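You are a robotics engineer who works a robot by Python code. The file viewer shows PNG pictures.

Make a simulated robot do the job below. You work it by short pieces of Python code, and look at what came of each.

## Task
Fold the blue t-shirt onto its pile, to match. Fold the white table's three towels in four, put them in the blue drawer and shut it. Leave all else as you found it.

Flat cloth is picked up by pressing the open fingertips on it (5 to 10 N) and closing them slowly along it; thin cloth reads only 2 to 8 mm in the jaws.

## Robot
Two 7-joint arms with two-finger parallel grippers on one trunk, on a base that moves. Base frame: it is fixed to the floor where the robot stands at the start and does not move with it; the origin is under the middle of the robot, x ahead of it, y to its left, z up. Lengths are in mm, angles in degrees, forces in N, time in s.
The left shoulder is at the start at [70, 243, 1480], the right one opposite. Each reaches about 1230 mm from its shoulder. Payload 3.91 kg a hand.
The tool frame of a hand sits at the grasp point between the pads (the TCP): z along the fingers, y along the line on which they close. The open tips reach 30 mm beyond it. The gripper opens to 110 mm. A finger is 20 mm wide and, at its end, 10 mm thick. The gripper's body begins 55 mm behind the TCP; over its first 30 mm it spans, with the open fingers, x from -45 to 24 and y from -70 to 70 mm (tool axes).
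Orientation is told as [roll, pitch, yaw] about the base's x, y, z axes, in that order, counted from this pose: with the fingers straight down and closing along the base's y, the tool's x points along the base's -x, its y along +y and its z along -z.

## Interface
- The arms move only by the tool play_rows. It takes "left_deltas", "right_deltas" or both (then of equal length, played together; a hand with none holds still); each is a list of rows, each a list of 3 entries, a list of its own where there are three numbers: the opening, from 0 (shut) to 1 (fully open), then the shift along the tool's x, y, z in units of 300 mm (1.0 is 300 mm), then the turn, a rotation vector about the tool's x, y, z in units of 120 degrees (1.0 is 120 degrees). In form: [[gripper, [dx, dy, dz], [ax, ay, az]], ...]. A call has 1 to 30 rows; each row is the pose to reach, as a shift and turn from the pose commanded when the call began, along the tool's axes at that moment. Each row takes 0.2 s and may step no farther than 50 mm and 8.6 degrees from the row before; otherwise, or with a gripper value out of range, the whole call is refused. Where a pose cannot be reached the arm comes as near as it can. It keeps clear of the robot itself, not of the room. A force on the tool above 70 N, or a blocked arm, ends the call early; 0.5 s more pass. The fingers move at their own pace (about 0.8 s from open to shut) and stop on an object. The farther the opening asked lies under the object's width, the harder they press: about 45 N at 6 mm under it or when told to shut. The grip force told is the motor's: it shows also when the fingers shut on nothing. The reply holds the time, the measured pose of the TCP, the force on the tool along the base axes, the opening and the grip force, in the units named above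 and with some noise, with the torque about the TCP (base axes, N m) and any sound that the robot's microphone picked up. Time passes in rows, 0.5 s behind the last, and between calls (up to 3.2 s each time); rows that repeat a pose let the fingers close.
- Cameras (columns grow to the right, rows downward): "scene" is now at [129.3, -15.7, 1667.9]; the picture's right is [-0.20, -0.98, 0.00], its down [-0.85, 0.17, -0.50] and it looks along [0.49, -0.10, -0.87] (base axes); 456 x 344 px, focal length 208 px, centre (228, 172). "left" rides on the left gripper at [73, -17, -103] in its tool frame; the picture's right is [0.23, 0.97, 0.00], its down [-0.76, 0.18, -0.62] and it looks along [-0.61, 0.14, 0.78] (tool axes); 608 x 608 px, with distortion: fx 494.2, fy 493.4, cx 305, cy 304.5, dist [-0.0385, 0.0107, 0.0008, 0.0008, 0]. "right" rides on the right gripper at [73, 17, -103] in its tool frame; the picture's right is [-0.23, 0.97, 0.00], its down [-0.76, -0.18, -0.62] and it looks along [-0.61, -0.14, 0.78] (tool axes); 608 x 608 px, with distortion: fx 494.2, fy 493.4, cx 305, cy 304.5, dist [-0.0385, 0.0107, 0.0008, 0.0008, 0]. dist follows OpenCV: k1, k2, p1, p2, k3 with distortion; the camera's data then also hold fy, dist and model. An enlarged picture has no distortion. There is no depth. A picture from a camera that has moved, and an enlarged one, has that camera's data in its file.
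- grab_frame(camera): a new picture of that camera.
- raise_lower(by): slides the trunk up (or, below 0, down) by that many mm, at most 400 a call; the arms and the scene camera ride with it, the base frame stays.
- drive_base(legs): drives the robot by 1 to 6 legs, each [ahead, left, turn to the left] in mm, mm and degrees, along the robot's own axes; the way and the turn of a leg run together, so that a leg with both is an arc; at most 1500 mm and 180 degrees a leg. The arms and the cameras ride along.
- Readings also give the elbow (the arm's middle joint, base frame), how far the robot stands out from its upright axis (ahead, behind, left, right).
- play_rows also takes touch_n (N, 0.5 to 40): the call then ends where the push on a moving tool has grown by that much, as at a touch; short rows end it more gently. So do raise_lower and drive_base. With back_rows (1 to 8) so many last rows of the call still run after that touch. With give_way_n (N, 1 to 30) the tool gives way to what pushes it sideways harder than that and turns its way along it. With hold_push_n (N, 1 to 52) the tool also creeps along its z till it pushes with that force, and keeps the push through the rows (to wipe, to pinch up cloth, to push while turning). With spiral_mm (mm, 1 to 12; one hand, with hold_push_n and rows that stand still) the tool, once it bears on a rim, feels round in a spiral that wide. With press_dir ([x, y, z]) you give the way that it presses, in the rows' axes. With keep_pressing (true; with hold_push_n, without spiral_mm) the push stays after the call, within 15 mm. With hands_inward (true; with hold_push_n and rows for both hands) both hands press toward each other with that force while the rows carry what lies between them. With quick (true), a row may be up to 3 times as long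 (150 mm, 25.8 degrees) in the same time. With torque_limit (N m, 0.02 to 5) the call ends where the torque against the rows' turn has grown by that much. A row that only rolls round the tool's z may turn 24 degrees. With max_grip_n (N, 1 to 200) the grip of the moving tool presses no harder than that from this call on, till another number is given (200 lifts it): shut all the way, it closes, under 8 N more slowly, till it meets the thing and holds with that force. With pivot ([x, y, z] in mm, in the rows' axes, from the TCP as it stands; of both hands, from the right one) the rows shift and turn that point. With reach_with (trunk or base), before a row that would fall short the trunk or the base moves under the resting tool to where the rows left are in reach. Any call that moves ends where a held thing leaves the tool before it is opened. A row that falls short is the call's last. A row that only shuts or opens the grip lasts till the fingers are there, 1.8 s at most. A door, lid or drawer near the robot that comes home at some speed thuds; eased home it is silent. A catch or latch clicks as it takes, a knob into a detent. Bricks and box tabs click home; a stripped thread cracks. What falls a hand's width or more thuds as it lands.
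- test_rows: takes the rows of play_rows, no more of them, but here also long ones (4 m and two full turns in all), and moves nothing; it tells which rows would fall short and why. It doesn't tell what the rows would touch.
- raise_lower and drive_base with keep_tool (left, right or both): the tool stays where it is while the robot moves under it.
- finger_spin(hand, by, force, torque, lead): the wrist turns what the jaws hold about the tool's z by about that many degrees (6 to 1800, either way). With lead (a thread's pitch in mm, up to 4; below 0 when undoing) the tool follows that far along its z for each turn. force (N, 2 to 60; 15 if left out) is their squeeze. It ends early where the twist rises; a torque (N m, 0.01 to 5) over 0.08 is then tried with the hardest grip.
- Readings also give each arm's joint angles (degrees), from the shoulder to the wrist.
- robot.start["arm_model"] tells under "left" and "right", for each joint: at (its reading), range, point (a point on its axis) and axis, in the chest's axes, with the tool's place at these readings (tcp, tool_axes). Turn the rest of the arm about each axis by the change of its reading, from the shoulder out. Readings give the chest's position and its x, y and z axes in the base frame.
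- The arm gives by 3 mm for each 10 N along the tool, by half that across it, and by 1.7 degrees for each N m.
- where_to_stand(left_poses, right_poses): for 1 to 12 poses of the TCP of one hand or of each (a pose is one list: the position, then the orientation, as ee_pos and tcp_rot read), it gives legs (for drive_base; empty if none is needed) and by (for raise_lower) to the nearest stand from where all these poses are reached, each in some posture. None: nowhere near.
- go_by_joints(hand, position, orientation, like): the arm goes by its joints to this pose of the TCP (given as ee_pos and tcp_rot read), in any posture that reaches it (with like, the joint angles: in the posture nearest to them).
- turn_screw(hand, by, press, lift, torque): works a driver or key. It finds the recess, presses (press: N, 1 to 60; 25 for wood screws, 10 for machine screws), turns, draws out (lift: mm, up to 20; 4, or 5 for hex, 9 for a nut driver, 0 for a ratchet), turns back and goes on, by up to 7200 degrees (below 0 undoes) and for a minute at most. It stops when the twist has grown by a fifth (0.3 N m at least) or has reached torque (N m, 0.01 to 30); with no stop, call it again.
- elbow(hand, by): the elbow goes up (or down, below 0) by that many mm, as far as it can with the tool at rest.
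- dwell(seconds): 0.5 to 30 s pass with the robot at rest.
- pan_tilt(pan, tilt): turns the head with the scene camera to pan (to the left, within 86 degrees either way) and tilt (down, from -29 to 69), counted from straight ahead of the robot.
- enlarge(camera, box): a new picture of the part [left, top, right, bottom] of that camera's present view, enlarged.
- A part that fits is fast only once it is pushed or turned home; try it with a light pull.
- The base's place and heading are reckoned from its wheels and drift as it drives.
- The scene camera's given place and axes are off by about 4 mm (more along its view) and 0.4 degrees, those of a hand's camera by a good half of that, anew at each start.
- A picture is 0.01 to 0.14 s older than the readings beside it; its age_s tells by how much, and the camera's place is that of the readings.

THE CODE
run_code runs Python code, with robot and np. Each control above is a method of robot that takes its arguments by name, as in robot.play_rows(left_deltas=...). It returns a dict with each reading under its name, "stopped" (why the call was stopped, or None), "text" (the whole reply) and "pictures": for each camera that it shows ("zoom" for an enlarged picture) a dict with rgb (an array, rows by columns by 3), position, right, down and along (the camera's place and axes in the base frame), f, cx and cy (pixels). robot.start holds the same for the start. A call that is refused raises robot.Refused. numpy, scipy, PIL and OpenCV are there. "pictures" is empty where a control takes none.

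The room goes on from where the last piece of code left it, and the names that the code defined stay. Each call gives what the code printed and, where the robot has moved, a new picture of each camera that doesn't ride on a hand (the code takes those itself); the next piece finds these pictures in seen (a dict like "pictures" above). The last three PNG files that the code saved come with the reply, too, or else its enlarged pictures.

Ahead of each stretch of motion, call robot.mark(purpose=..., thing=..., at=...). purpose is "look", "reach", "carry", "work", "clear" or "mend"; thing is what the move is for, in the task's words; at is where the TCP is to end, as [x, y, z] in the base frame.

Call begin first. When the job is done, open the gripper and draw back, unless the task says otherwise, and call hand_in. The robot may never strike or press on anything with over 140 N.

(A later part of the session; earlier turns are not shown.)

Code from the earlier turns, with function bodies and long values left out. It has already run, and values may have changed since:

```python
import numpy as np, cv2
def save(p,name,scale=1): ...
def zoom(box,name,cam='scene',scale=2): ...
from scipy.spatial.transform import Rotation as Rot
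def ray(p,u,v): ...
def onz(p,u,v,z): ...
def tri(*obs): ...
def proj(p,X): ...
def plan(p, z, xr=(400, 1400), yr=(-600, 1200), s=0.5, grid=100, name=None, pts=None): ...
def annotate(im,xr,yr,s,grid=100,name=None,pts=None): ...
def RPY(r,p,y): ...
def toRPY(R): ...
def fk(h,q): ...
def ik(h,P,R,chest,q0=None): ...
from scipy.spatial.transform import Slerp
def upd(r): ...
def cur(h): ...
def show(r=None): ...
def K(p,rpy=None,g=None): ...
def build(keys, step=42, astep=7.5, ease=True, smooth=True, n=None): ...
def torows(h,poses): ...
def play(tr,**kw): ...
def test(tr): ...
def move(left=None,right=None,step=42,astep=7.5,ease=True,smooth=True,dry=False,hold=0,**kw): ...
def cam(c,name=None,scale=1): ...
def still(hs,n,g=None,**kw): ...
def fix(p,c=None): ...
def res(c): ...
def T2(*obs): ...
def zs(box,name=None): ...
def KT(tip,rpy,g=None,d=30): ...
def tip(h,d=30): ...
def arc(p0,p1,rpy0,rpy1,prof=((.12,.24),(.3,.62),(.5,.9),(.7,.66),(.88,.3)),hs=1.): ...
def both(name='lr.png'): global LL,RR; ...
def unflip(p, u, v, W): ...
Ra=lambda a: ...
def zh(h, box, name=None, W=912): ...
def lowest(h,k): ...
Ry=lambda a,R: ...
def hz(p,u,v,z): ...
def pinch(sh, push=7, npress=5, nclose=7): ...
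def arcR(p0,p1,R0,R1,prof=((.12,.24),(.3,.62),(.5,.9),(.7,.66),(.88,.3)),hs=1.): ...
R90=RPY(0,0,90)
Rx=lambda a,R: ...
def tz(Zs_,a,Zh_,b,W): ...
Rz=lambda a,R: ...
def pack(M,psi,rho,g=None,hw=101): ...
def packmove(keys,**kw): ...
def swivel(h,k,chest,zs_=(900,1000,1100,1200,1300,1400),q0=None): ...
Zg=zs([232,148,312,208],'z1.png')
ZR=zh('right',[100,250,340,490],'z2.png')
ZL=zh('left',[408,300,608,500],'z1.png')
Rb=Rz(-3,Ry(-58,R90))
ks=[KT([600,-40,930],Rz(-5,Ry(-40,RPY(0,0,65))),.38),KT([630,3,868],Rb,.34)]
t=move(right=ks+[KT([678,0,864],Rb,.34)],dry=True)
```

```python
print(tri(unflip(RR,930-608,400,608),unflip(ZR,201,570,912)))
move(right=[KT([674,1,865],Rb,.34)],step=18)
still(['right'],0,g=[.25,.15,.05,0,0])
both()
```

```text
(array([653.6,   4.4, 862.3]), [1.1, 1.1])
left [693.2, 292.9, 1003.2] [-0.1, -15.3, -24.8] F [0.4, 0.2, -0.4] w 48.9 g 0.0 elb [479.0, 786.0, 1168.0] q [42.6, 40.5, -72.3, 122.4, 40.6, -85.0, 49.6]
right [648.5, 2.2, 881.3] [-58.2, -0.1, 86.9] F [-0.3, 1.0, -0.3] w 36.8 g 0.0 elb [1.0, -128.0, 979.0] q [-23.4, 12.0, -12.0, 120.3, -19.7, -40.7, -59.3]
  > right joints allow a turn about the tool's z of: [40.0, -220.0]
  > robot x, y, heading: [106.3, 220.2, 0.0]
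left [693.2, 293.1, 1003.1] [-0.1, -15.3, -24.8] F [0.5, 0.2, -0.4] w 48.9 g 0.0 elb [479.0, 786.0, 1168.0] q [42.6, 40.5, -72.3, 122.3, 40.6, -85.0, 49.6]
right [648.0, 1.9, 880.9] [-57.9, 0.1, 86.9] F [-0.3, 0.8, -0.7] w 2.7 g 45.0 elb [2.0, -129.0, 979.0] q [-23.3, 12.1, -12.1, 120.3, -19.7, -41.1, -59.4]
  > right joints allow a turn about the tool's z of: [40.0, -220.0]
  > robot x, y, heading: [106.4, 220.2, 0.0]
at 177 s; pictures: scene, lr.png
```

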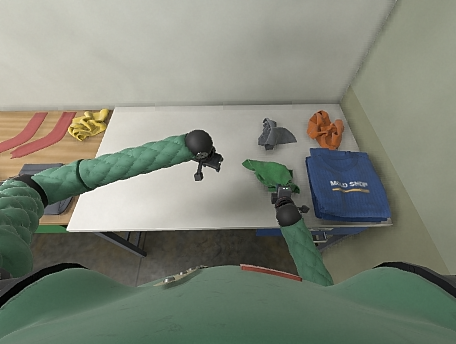

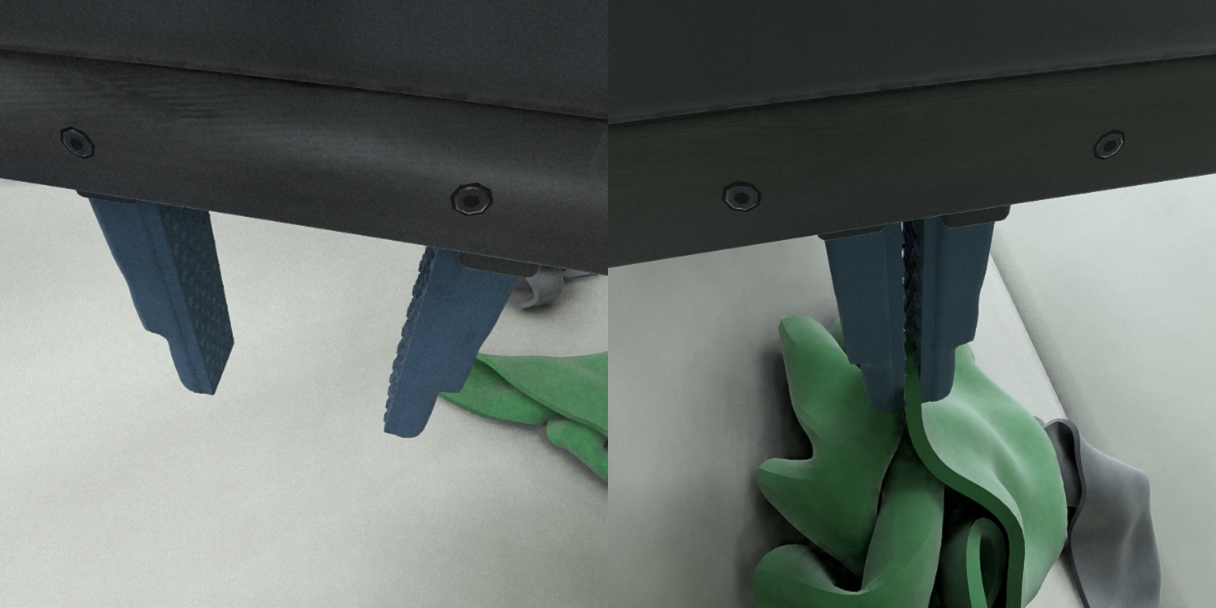

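```python
robot.mark(purpose='carry',thing='green towel',at=[760,130,1250])
Rlh=Rx(-65,R90)
r_=[KT([715,30,1000],Ry(-52,R90)),KT([780,130,1230],Ry(-45,R90))]
l=[KT([740,350,985],RPY(0,-40,30),.5),KT([790,320,985],Rlh,.6)]
t=move(left=l,right=r_,dry=True)
if 'every row' in t['text']:
    move(left=l,right=r_,step=36);both()
    Z=zs([200,70,330,215],'z1.png')
```

```text
25 rows: every row is in reach
left [790.1, 346.9, 997.5] [0.3, 64.8, 90.2] F [-1.1, -1.4, -1.3] w 64.0 g 0.0 elb [314.0, 670.0, 999.0] q [11.8, 23.8, -17.0, 100.1, 86.8, -78.4, 111.0]
right [758.8, 129.3, 1251.9] [-45.2, -0.1, 89.9] F [-0.2, 0.7, -0.9] w 2.7 g 45.3 elb [378.0, -28.0, 977.0] q [18.0, 2.1, -22.1, 134.8, -8.8, -108.0, -71.8]
  > left joints allow a turn about the tool's z of: [280.0, -60.0]
  > right joints allow a turn about the tool's z of: [20.0, -210.0]
  > robot x, y, heading: [106.4, 220.2, 0.0]
at 183 s; pictures: scene, lr.png, z1.png
```

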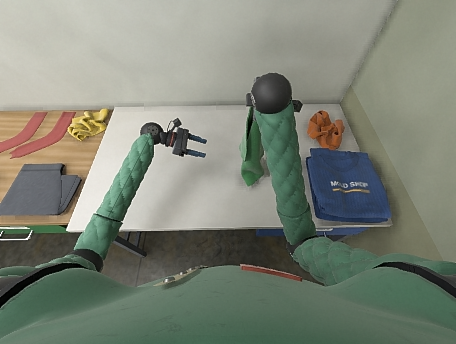

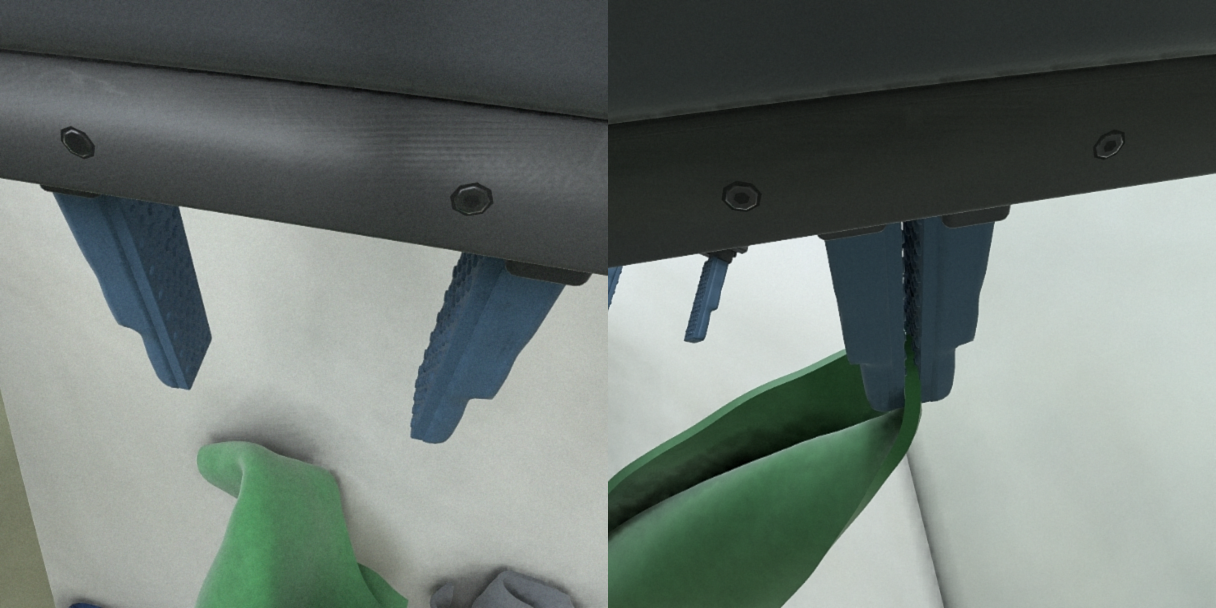

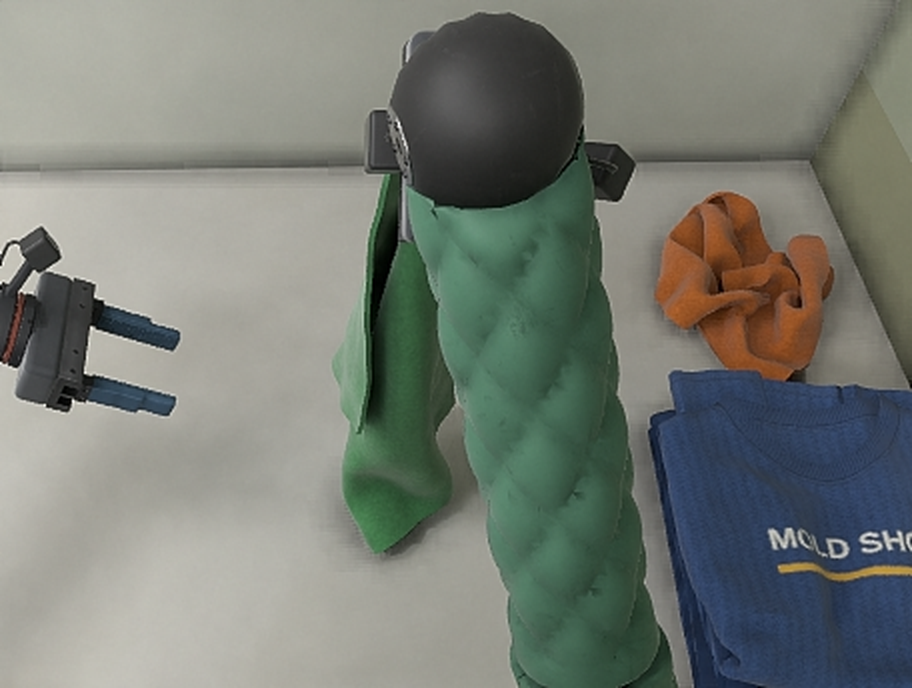

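```python
Zc=zs([232,130,282,195],'z1.png')
def onsphere(p,u,v,c,r):
    o,d=ray(p,u,v);b=d@(c-o);q=b*b-((c-o)@(c-o)-r*r);return (o+d*(b+np.sqrt(max(q,0)))).round()
for L in (235,250,265): print(L,onsphere(Z,360/2,432/2,tip('right'),L))
ZR=zh('right',[0,308,300,608],'z2.png')
```

```text
235 [ 710.  159. 1009.]
250 [723. 157. 989.]
265 [736. 155. 971.]
at 186 s; pictures: z1.png, z2.png
```

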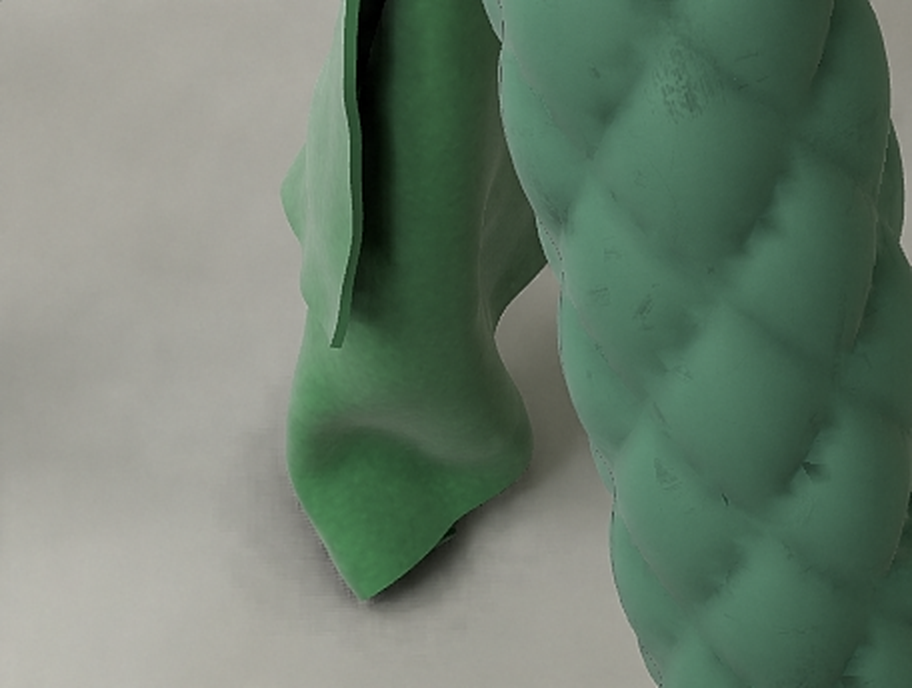

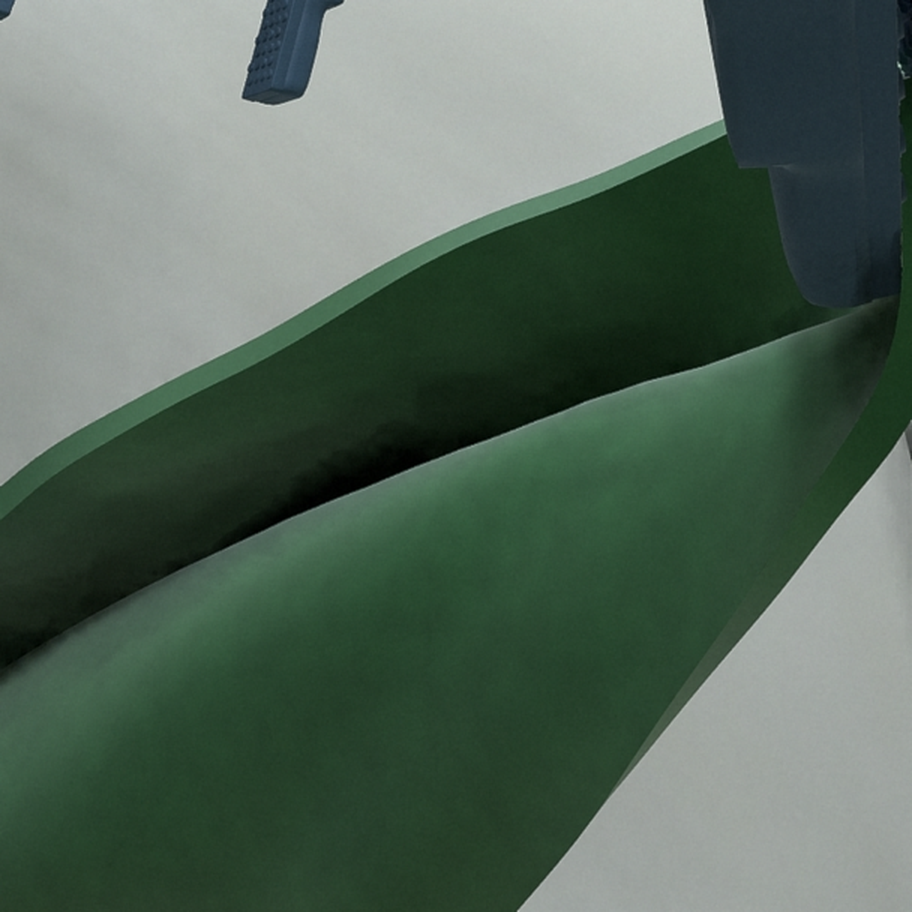

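```python
robot.mark(purpose='reach',thing='green towel',at=[720,160,1005])
Rc=RPY(0,-68,-8)
l=[KT([700,280,990],Slerp([0,1],Rot.from_matrix([cur('left')[1],Rc]))(.6).as_matrix(),.5),KT([672,168,1003],Rc,.4)]
t=move(left=l+[KT([750,157,992],Rc)],dry=True)
if 'every row' in t['text']:
    move(left=l);both()
    Zc=zs([222,120,292,200],'z1.png')
```

```text
23 rows: every row is in reach
left [644.1, 171.8, 1015.8] [-0.4, -67.9, -7.7] F [0.1, -1.0, -1.2] w 42.9 g 0.1 elb [347.0, 677.0, 1013.0] q [18.6, 27.1, -71.9, 124.4, -37.2, -76.9, 70.5]
right [759.2, 129.3, 1251.6] [-45.2, -0.1, 89.9] F [0.0, 1.1, -0.9] w 2.7 g 45.3 elb [378.0, -28.0, 977.0] q [18.0, 2.0, -22.2, 134.5, -8.9, -107.9, -71.8]
  > left joints allow a turn about the tool's z of: [320.0, -140.0]
  > robot x, y, heading: [106.4, 220.2, 0.0]
at 191 s; pictures: scene, lr.png, z1.png
```

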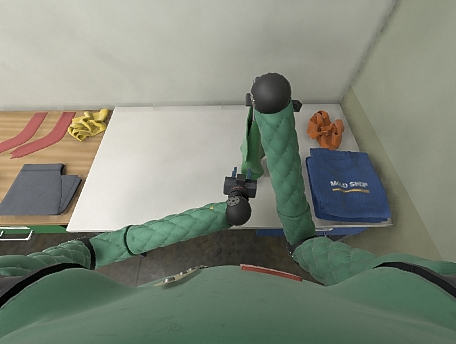

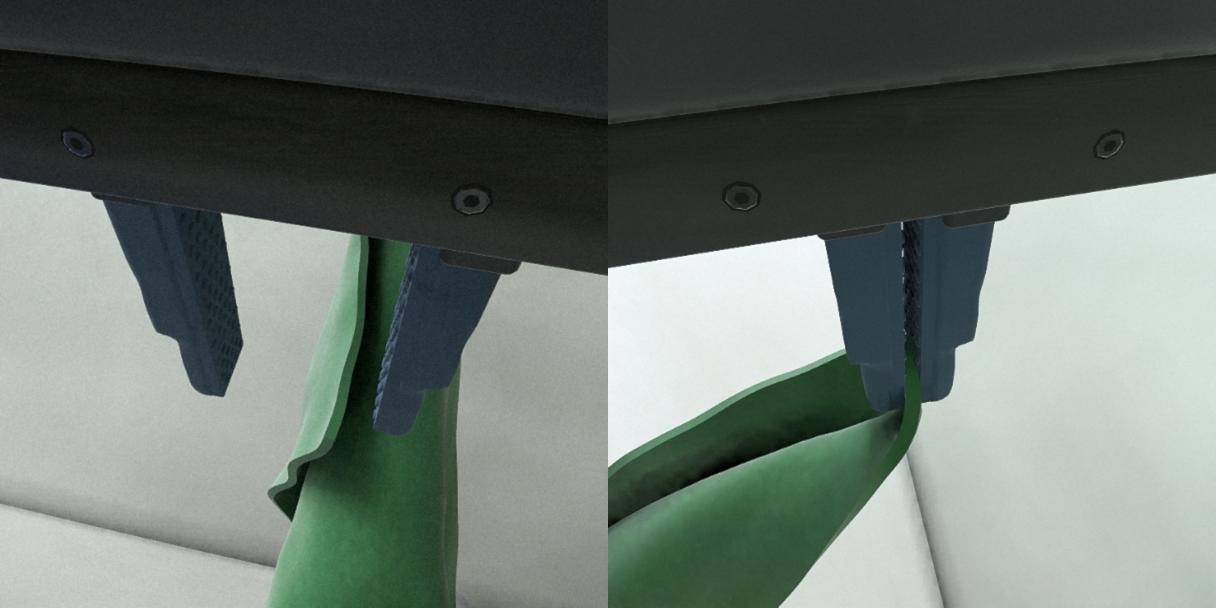

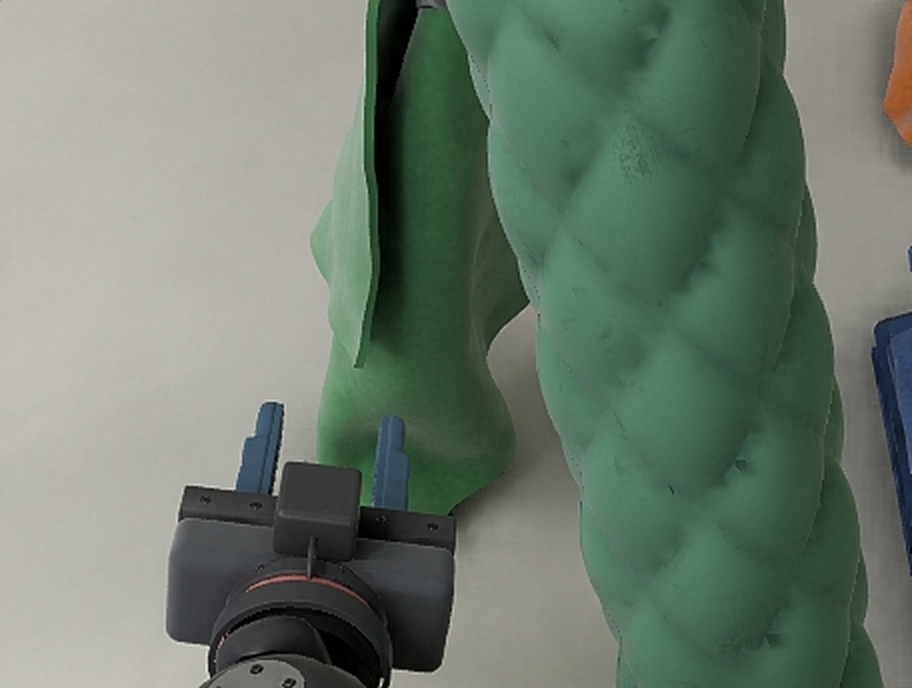

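```python
C,e=tri(unflip(LL,328,447,608),(Zc,358/2,367/2));print(C,e)
print(tri(unflip(LL,270,493,608),(Zc,311/2,243/2)))
```

```text
[715.3 152.4 988.5] [0.7, 0.7]
(array([814.4, 169.5, 957.4]), [1.3, 1.3])
at 191 s; pictures: none, as the robot has not moved
```

```python
move(left=[KT([705,157,1003],Rc,.28),KT([741,154,993],Rc,.26)],step=20)
still(['left'],0,g=[.15,.05,0,0])
both()
```

```text
left [713.5, 157.6, 1003.5] [0.0, -68.1, -8.1] F [-0.2, -1.0, -0.9] w 29.9 g 0.1 elb [384.0, 656.0, 1019.0] q [22.7, 24.7, -69.9, 117.3, -33.2, -72.9, 70.9]
right [759.1, 129.0, 1251.6] [-45.2, -0.1, 89.9] F [0.0, 0.8, -0.9] w 2.7 g 44.8 elb [378.0, -28.0, 977.0] q [18.0, 2.0, -22.3, 134.6, -8.9, -108.0, -71.8]
  > left joints allow a turn about the tool's z of: [320.0, -140.0]
  > robot x, y, heading: [106.4, 220.2, 0.0]
left [713.9, 157.9, 1004.0] [-0.3, -67.9, -7.8] F [-0.4, -1.1, -1.0] w 3.4 g 16.3 elb [384.0, 657.0, 1019.0] q [22.7, 24.7, -69.7, 117.4, -33.0, -72.9, 70.9]
right [759.3, 129.1, 1251.5] [-45.2, -0.1, 89.9] F [0.2, 1.1, -1.2] w 2.7 g 44.4 elb [378.0, -28.0, 977.0] q [18.0, 2.0, -22.3, 134.6, -8.9, -108.0, -71.8]
  > left joints allow a turn about the tool's z of: [320.0, -140.0]
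  > robot x, y, heading: [106.4, 220.2, 0.0]
at 199 s; pictures: scene, lr.png
```

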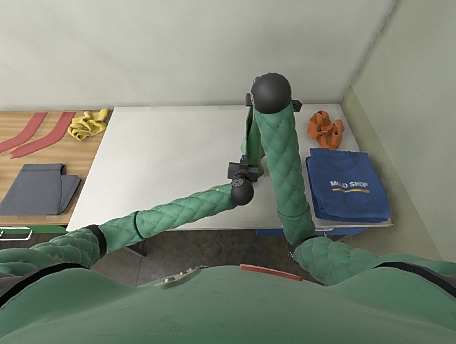

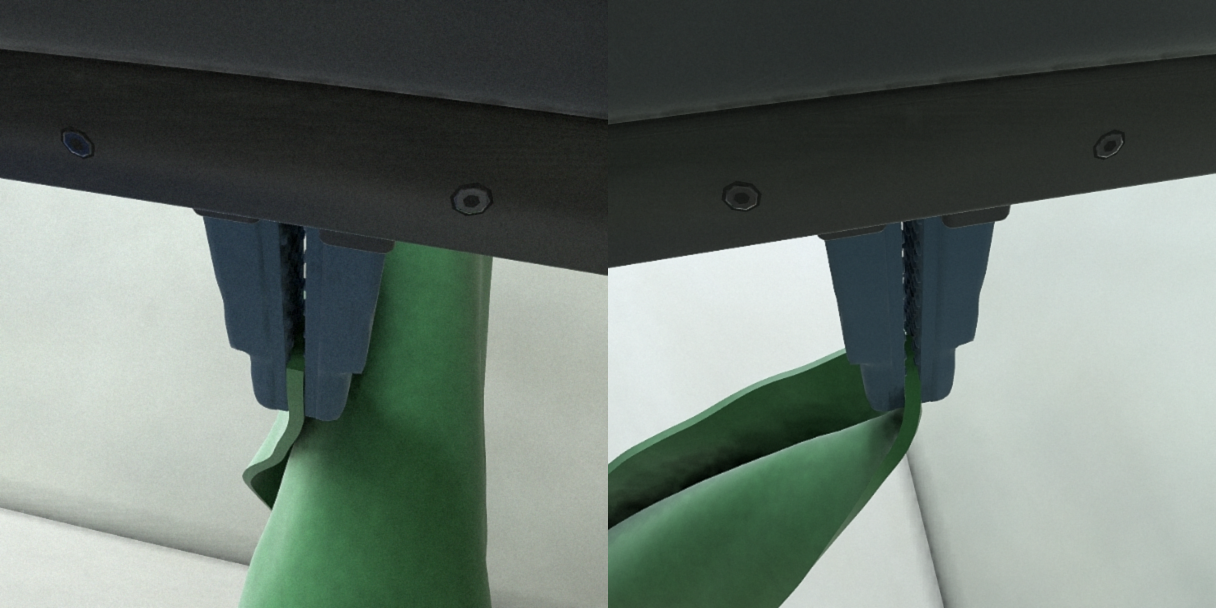

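```python
def slerp(A,B,s): return Slerp([0,1],Rot.from_matrix([A,B]))(s).as_matrix()
RM90=RPY(0,0,-90)
def swing(M1,d1,Rl1,Rr1,n=5,Mmid=None):
    a,b=tip('left'),tip('right');M0=(a+b)/2;d0=a-b;L0=np.linalg.norm(d0);L1=np.linalg.norm(d1)
    u0=d0/L0;u1=np.array(d1)/L1;w=np.arccos(u0@u1);Rl0,Rr0=cur('left')[1],cur('right')[1];l=[];r=[]
    for s in np.arange(1,n+1)/n:
        u=(np.sin((1-s)*w)*u0+np.sin(s*w)*u1)/np.sin(w);L=L0+(L1-L0)*s-10*np.sin(np.pi*s)
        M=M0+(np.array(M1)-M0)*s+(0 if Mmid is None else np.array(Mmid)*np.sin(np.pi*s))
        l.append(KT(M+u*L/2,slerp(Rl0,Rl1,s)));r.append(KT(M-u*L/2,slerp(Rr0,Rr1,s)))
    return l,r
TL=RM90;TR=Rx(40,R90)
robot.mark(purpose='work',thing='green towel',at=[900,645,1290])
l,r_=swing([900,480,1270],[0,238,0],Ry(-40,TL),Ry(-40,TR))
t=move(left=l,right=r_,dry=True)
if 'every row' in t['text']:
    move(left=l,right=r_,step=36)
    r=upd(robot.drive_base(legs=[[30,120,0]]));show(r)
    both();Z=zs([90,50,290,220],'z1.png')
```

```text
15 rows: every row is in reach
left [879.3, 599.5, 1293.6] [40.3, 0.0, -89.9] F [0.4, -0.4, -0.7] w 3.2 g 16.2 elb [398.0, 953.0, 1419.0] q [71.6, 68.7, -72.5, 120.4, 51.6, -68.6, -34.3]
right [885.0, 342.1, 1289.0] [-47.6, -29.5, 118.4] F [-0.6, 0.4, -1.2] w 2.7 g 44.9 elb [474.0, 74.0, 1036.0] q [29.9, -8.9, -20.0, 111.1, 26.2, -90.7, -69.3]
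  > left joints allow a turn about the tool's z of: [140.0, -290.0]
  > right joints allow a turn about the tool's z of: [0.0, -270.0]
  > robot x, y, heading: [106.4, 220.2, 0.0]
left [909.7, 715.4, 1296.0] [40.4, 0.2, -90.1] F [0.4, -0.5, -0.9] w 3.2 g 16.5 elb [431.0, 1074.0, 1419.0] q [71.7, 68.6, -72.5, 120.6, 51.5, -68.8, -34.1]
right [915.1, 458.0, 1290.1] [-47.7, -29.7, 118.4] F [-0.5, 0.1, -1.4] w 2.7 g 44.7 elb [504.0, 194.0, 1036.0] q [29.8, -8.8, -19.8, 111.3, 26.4, -90.8, -69.3]
  > robot x, y, heading: [139.8, 344.1, 0.1]
at 206 s; pictures: scene, lr.png, z1.png
```

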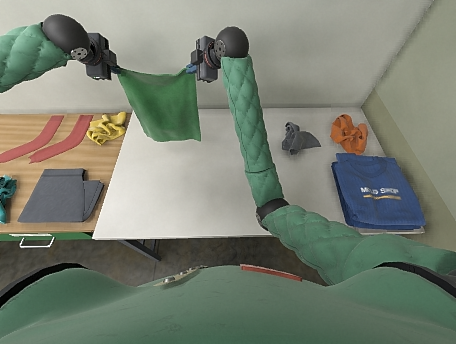

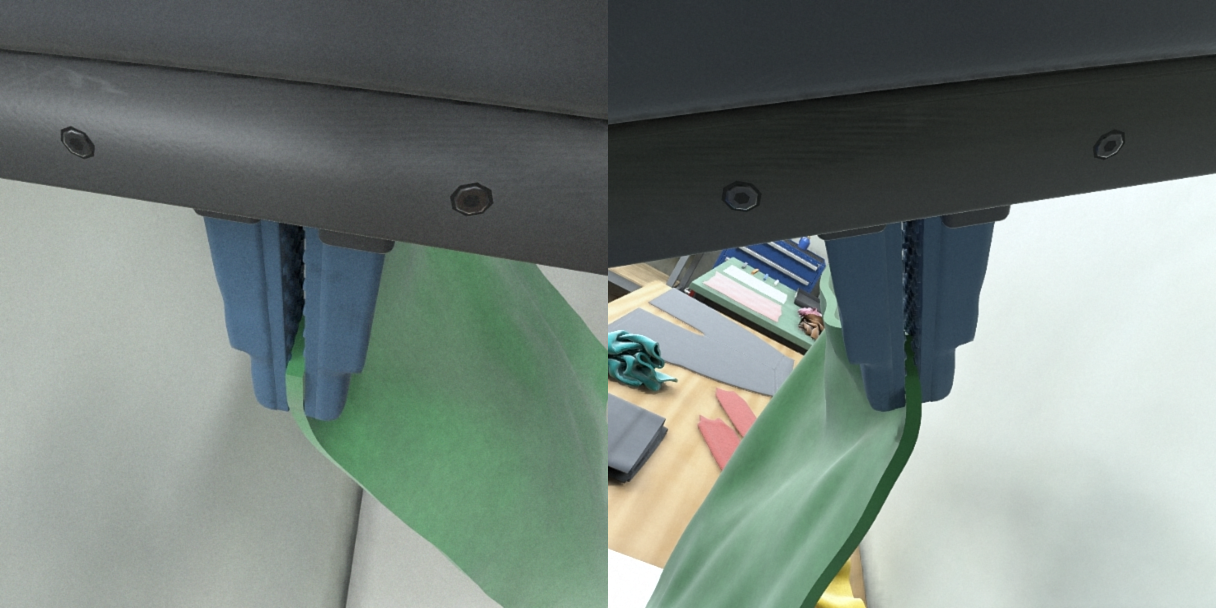

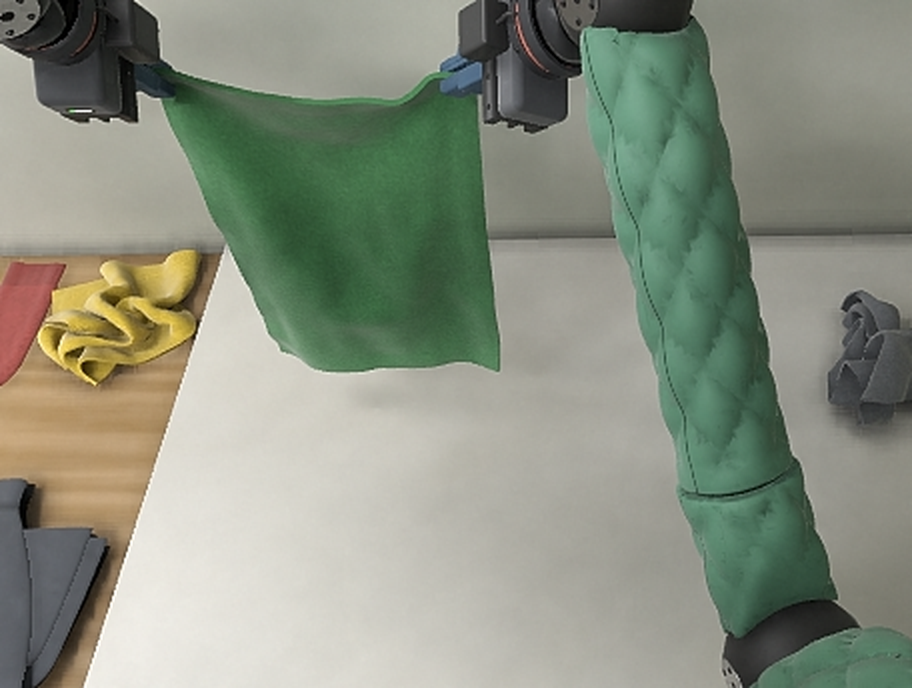

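```python
def onx(p,u,v,x):
    o,d=ray(p,u,v);return (o+d*(x-o[0])/d[0]).round()
print(tip('left'),tip('right'))
for x in (920,935,950): print(x,[onx(Z,u/2,v/2,x) for u,v in((281,351),(500,372),(330,371),(330,101),(440,73),(165,65))])
```

```text
[ 929.1437066   715.44581236 1273.15398996] [ 929.860558    477.35315507 1272.56200363]
920 [array([920., 724., 949.]), array([920., 478., 913.]), array([920., 678., 914.]), array([ 920.,  581., 1258.]), array([ 920.,  486., 1282.]), array([ 920.,  705., 1289.])]
935 [array([935., 733., 932.]), array([935., 481., 895.]), array([935., 686., 897.]), array([ 935.,  587., 1248.]), array([ 935.,  489., 1273.]), array([ 935.,  713., 1280.])]
950 [array([950., 742., 915.]), array([950., 484., 877.]), array([950., 693., 879.]), array([ 950.,  592., 1238.]), array([ 950.,  492., 1264.]), array([ 950.,  721., 1271.])]
at 206 s; pictures: none, as the robot has not moved
```

```python
def two(keys,yc,hw,**kw):
    # keys: (x,z,tilt[,g])
    l=[KT([k[0],yc+hw,k[1]],Ry(k[2],TL),k[3] if len(k)>3 else None) for k in keys]
    r=[KT([k[0],yc-hw,k[1]],Ry(k[2],TR),k[3] if len(k)>3 else None) for k in keys]
    return move(left=l,right=r,**kw)
keys=[(1045,1235,-40),(1015,1180,-40),(918,1110,-40),(798,1020,-42),(696,935,-45),(615,880,-48)]
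t=two(keys,645,126,dry=True)
if 'every row' in t['text']:
    two(keys,645,126,step=34)
    both();Z=zs([100,110,250,240],'z1.png')
    plan(Z,824,xr=(550,1100),yr=(380,900),s=1.5,grid=50,name='p0.png');
```

```text
18 rows: every row is in reach
left [592.9, 772.4, 898.0] [47.7, -0.3, -89.9] F [0.5, -2.4, -0.9] w 3.1 g 15.8 elb [271.0, 1106.0, 1353.0] q [24.6, 78.8, -86.2, 125.5, -26.1, -49.4, 17.0]
right [598.6, 501.8, 894.7] [-55.3, -25.6, 121.9] F [-0.1, 2.1, -1.3] w 2.7 g 45.7 elb [92.0, 72.0, 952.0] q [-15.6, 5.2, -38.0, 114.6, 9.5, -41.2, -77.2]
  > left joints allow a turn about the tool's z of: [200.0, -160.0]
  > right joints allow a turn about the tool's z of: [10.0, -240.0]
  > robot x, y, heading: [139.8, 343.8, 0.1]
at 214 s; pictures: scene, lr.png, z1.png, p0.png
```

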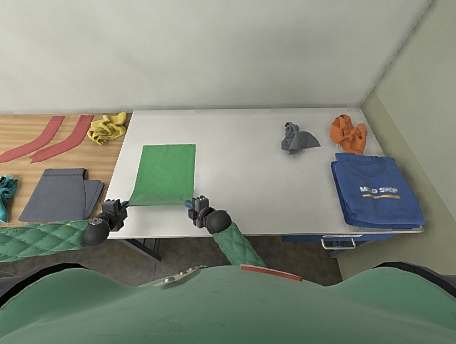

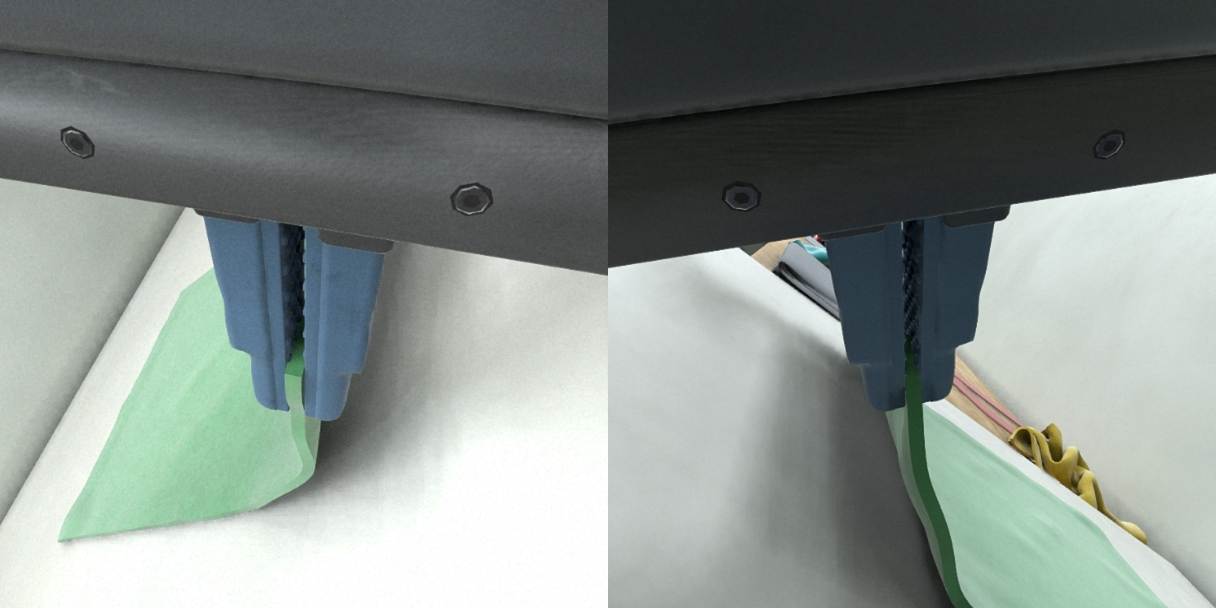

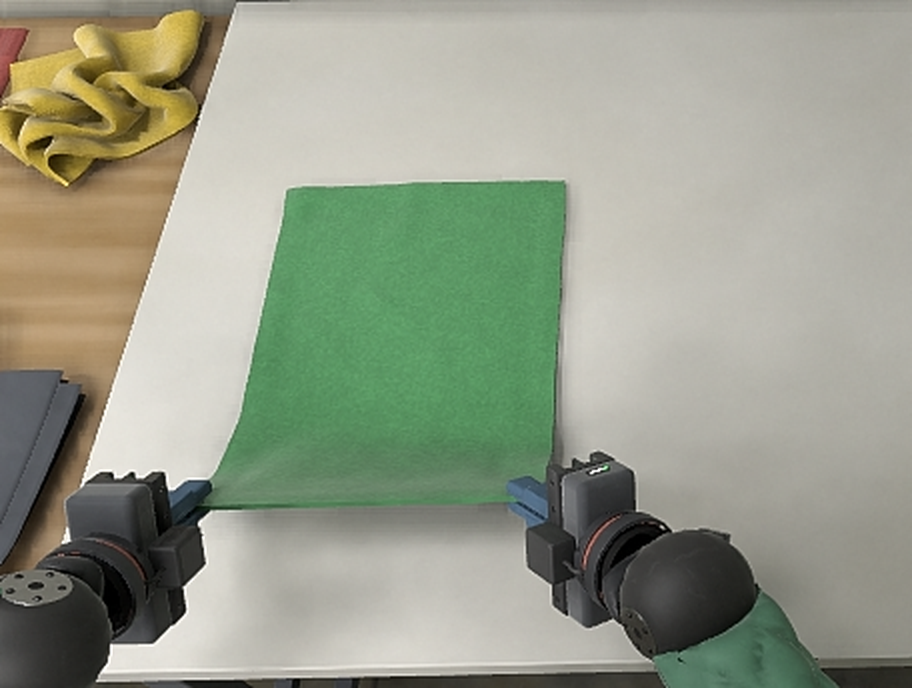

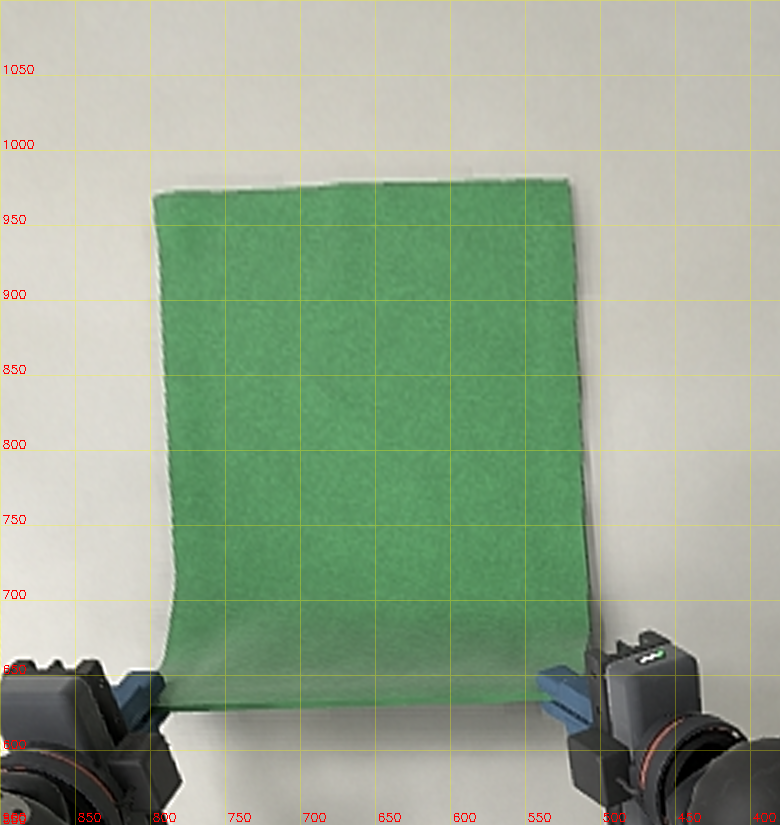

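```python
def fold1(pl,pr,apex=165,t0=-48,t1=20,dry=False):
    a,b=tip('left'),tip('right');l=[];r=[]
    for s,z in((.2,.58),(.5,1.),(.8,.56),(1,None)):
        for p0,p1,T,o in((a,np.array(pl,float),TL,l),(b,np.array(pr,float),TR,r)):
            p=p0+(p1-p0)*s
            if z is not None: p[2]=830+apex*z+(8 if s<.4 else 0)
            o.append(KT(p,Ry(t0+(t1-t0)*s,T)))
    return move(left=l,right=r,step=30,dry=dry)
t=fold1([930,784,850],[950,536,850],dry=True)
if 'every row' in t['text']:
    fold1([930,784,850],[950,536,850])
    both();Z=zs([100,110,250,240],'z1.png')
    plan(Z,828,xr=(650,1100),yr=(380,900),s=1.5,grid=50,name='p0.png');
```

```text
17 rows: every row is in reach
left [941.8, 783.9, 880.1] [-19.6, 0.0, -90.1] F [-0.1, -0.1, 0.4] w 3.1 g 15.4 elb [563.0, 936.0, 1271.0] q [58.8, 44.6, -83.4, 67.3, 82.5, -85.0, -67.4]
right [958.3, 516.5, 871.7] [25.3, -37.1, 74.2] F [-0.5, 0.2, -0.4] w 2.6 g 44.9 elb [536.0, 202.0, 1060.0] q [34.2, -9.7, -20.8, 54.3, 47.8, -89.1, -61.2]
  > left joints allow a turn about the tool's z of: [100.0, -240.0]
  > right joints allow a turn about the tool's z of: [40.0, -110.0]
  > robot x, y, heading: [139.8, 343.8, 0.1]
at 219 s; pictures: scene, lr.png, z1.png, p0.png
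```

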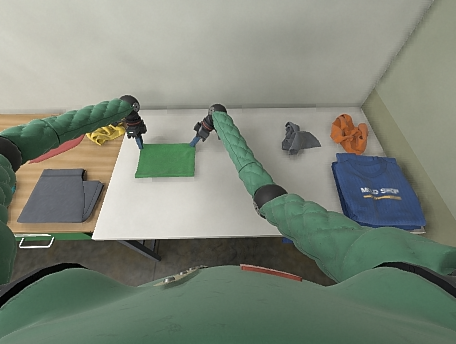

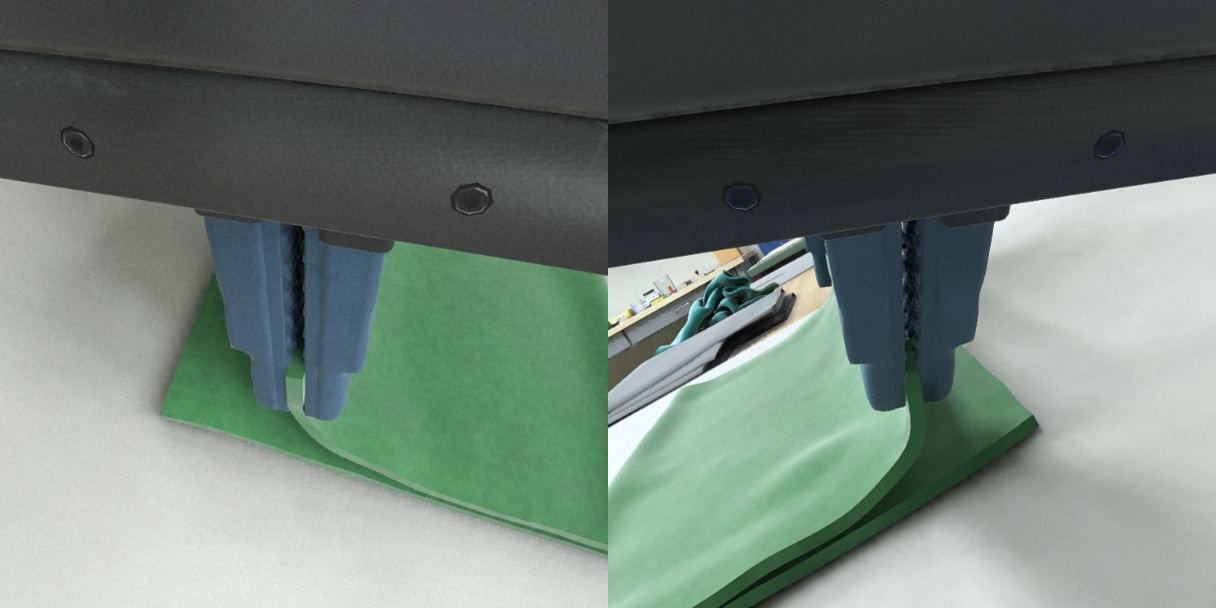

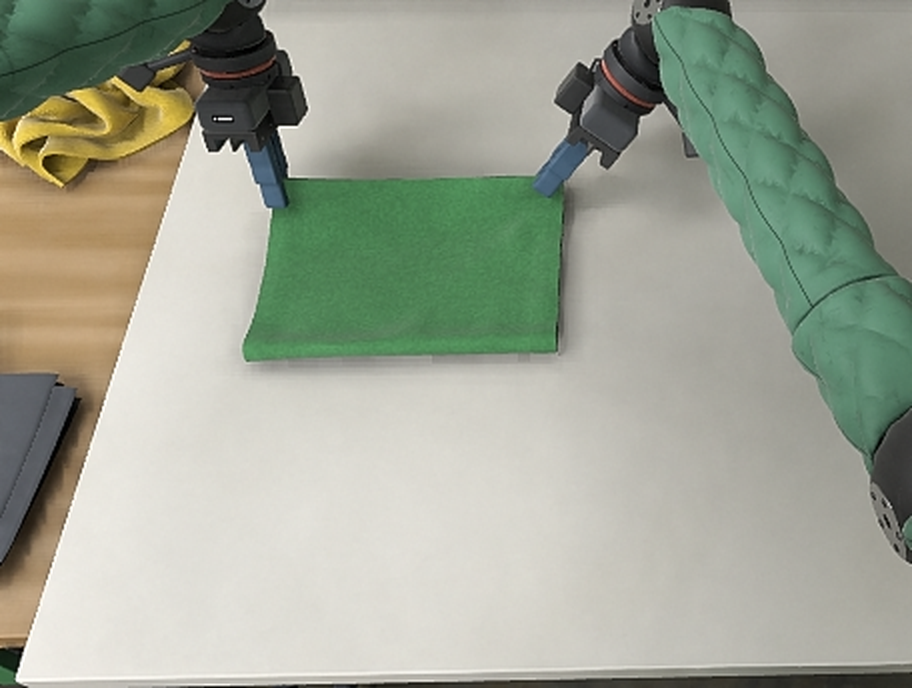

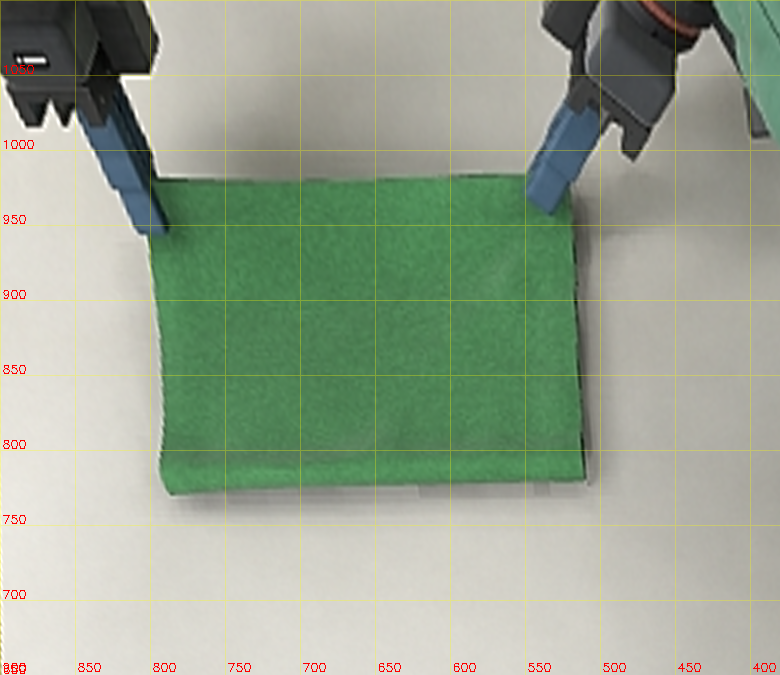

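```python
move(left=[KT([937,785,842],Ry(20,TL))],right=[KT([956,536,843],Ry(20,TR))],step=15)
robot.mark(purpose='clear',thing='green towel',at=[980,780,920])
still(['left','right'],0,g=[.12,.22])
robot.mark(purpose='reach',thing='green towel',at=[950,530,890])
Rf=Rx(7,RPY(0,5,0));Rn=Rx(7,RPY(0,-30,0))
l=[KT([962,785,872],Ry(15,TL),.25),KT([965,700,915],RPY(0,8,-50),.35),KT([952,530,868],Rf,.42)]
r_=[KT([975,525,872],Ry(15,TR),.25),KT([880,470,915],RPY(10,-25,40),.35),KT([812,527,868],Rn,.42)]
t=move(left=l,right=r_,dry=True)
if 'every row' in t['text']:
    move(left=l,right=r_)
    both();Z=zs([100,110,250,240],'z1.png')
    plan(Z,828,xr=(650,1100),yr=(380,900),s=1.5,grid=50,name='p0.png');
```

```text
left [946.5, 785.0, 870.6] [-20.1, 0.0, -90.1] F [-0.3, -0.4, 0.0] w 3.1 g 15.3 elb [568.0, 928.0, 1266.0] q [58.5, 43.4, -83.3, 65.0, 82.6, -85.0, -68.6]
right [964.1, 516.8, 864.6] [25.2, -37.1, 73.8] F [-0.3, 0.2, -0.5] w 2.6 g 44.6 elb [541.0, 204.0, 1065.0] q [34.9, -9.9, -20.6, 52.3, 47.7, -87.9, -61.9]
  > left joints allow a turn about the tool's z of: [100.0, -240.0]
  > right joints allow a turn about the tool's z of: [50.0, -110.0]
  > robot x, y, heading: [139.8, 343.8, 0.1]
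left [946.8, 785.1, 870.3] [-20.2, 0.1, -90.1] F [-0.5, 0.2, 0.3] w 24.1 g 0.1 elb [569.0, 927.0, 1265.0] q [58.5, 43.3, -83.3, 64.8, 82.6, -85.1, -68.6]
right [963.5, 516.1, 864.7] [25.2, -37.0, 73.9] F [0.0, 0.1, -0.2] w 24.6 g 0.0 elb [541.0, 203.0, 1064.0] q [34.8, -9.9, -20.7, 52.4, 47.7, -88.0, -61.8]
  > left joints allow a turn about the tool's z of: [100.0, -240.0]
  > right joints allow a turn about the tool's z of: [50.0, -110.0]
  > robot x, y, heading: [139.8, 343.8, 0.1]
15 rows: every row is in reach
left [954.0, 526.6, 898.6] [6.9, 4.9, 0.5] F [0.1, 0.1, 0.2] w 47.1 g 0.0 elb [611.0, 836.0, 1219.0] q [56.1, 31.7, -79.1, 79.2, 61.7, -85.6, 48.1]
right [796.4, 523.5, 894.3] [8.4, -29.5, -3.9] F [-0.1, 0.3, -0.3] w 45.6 g 0.1 elb [345.0, 155.0, 959.0] q [11.8, -3.3, -43.6, 95.6, -10.3, -79.7, 45.9]
  > left joints allow a turn about the tool's z of: [220.0, -150.0]
  > right joints allow a turn about the tool's z of: [10.0, -310.0]
  > robot x, y, heading: [139.8, 343.8, 0.1]
at 225 s; pictures: scene, lr.png, z1.png, p0.png
```

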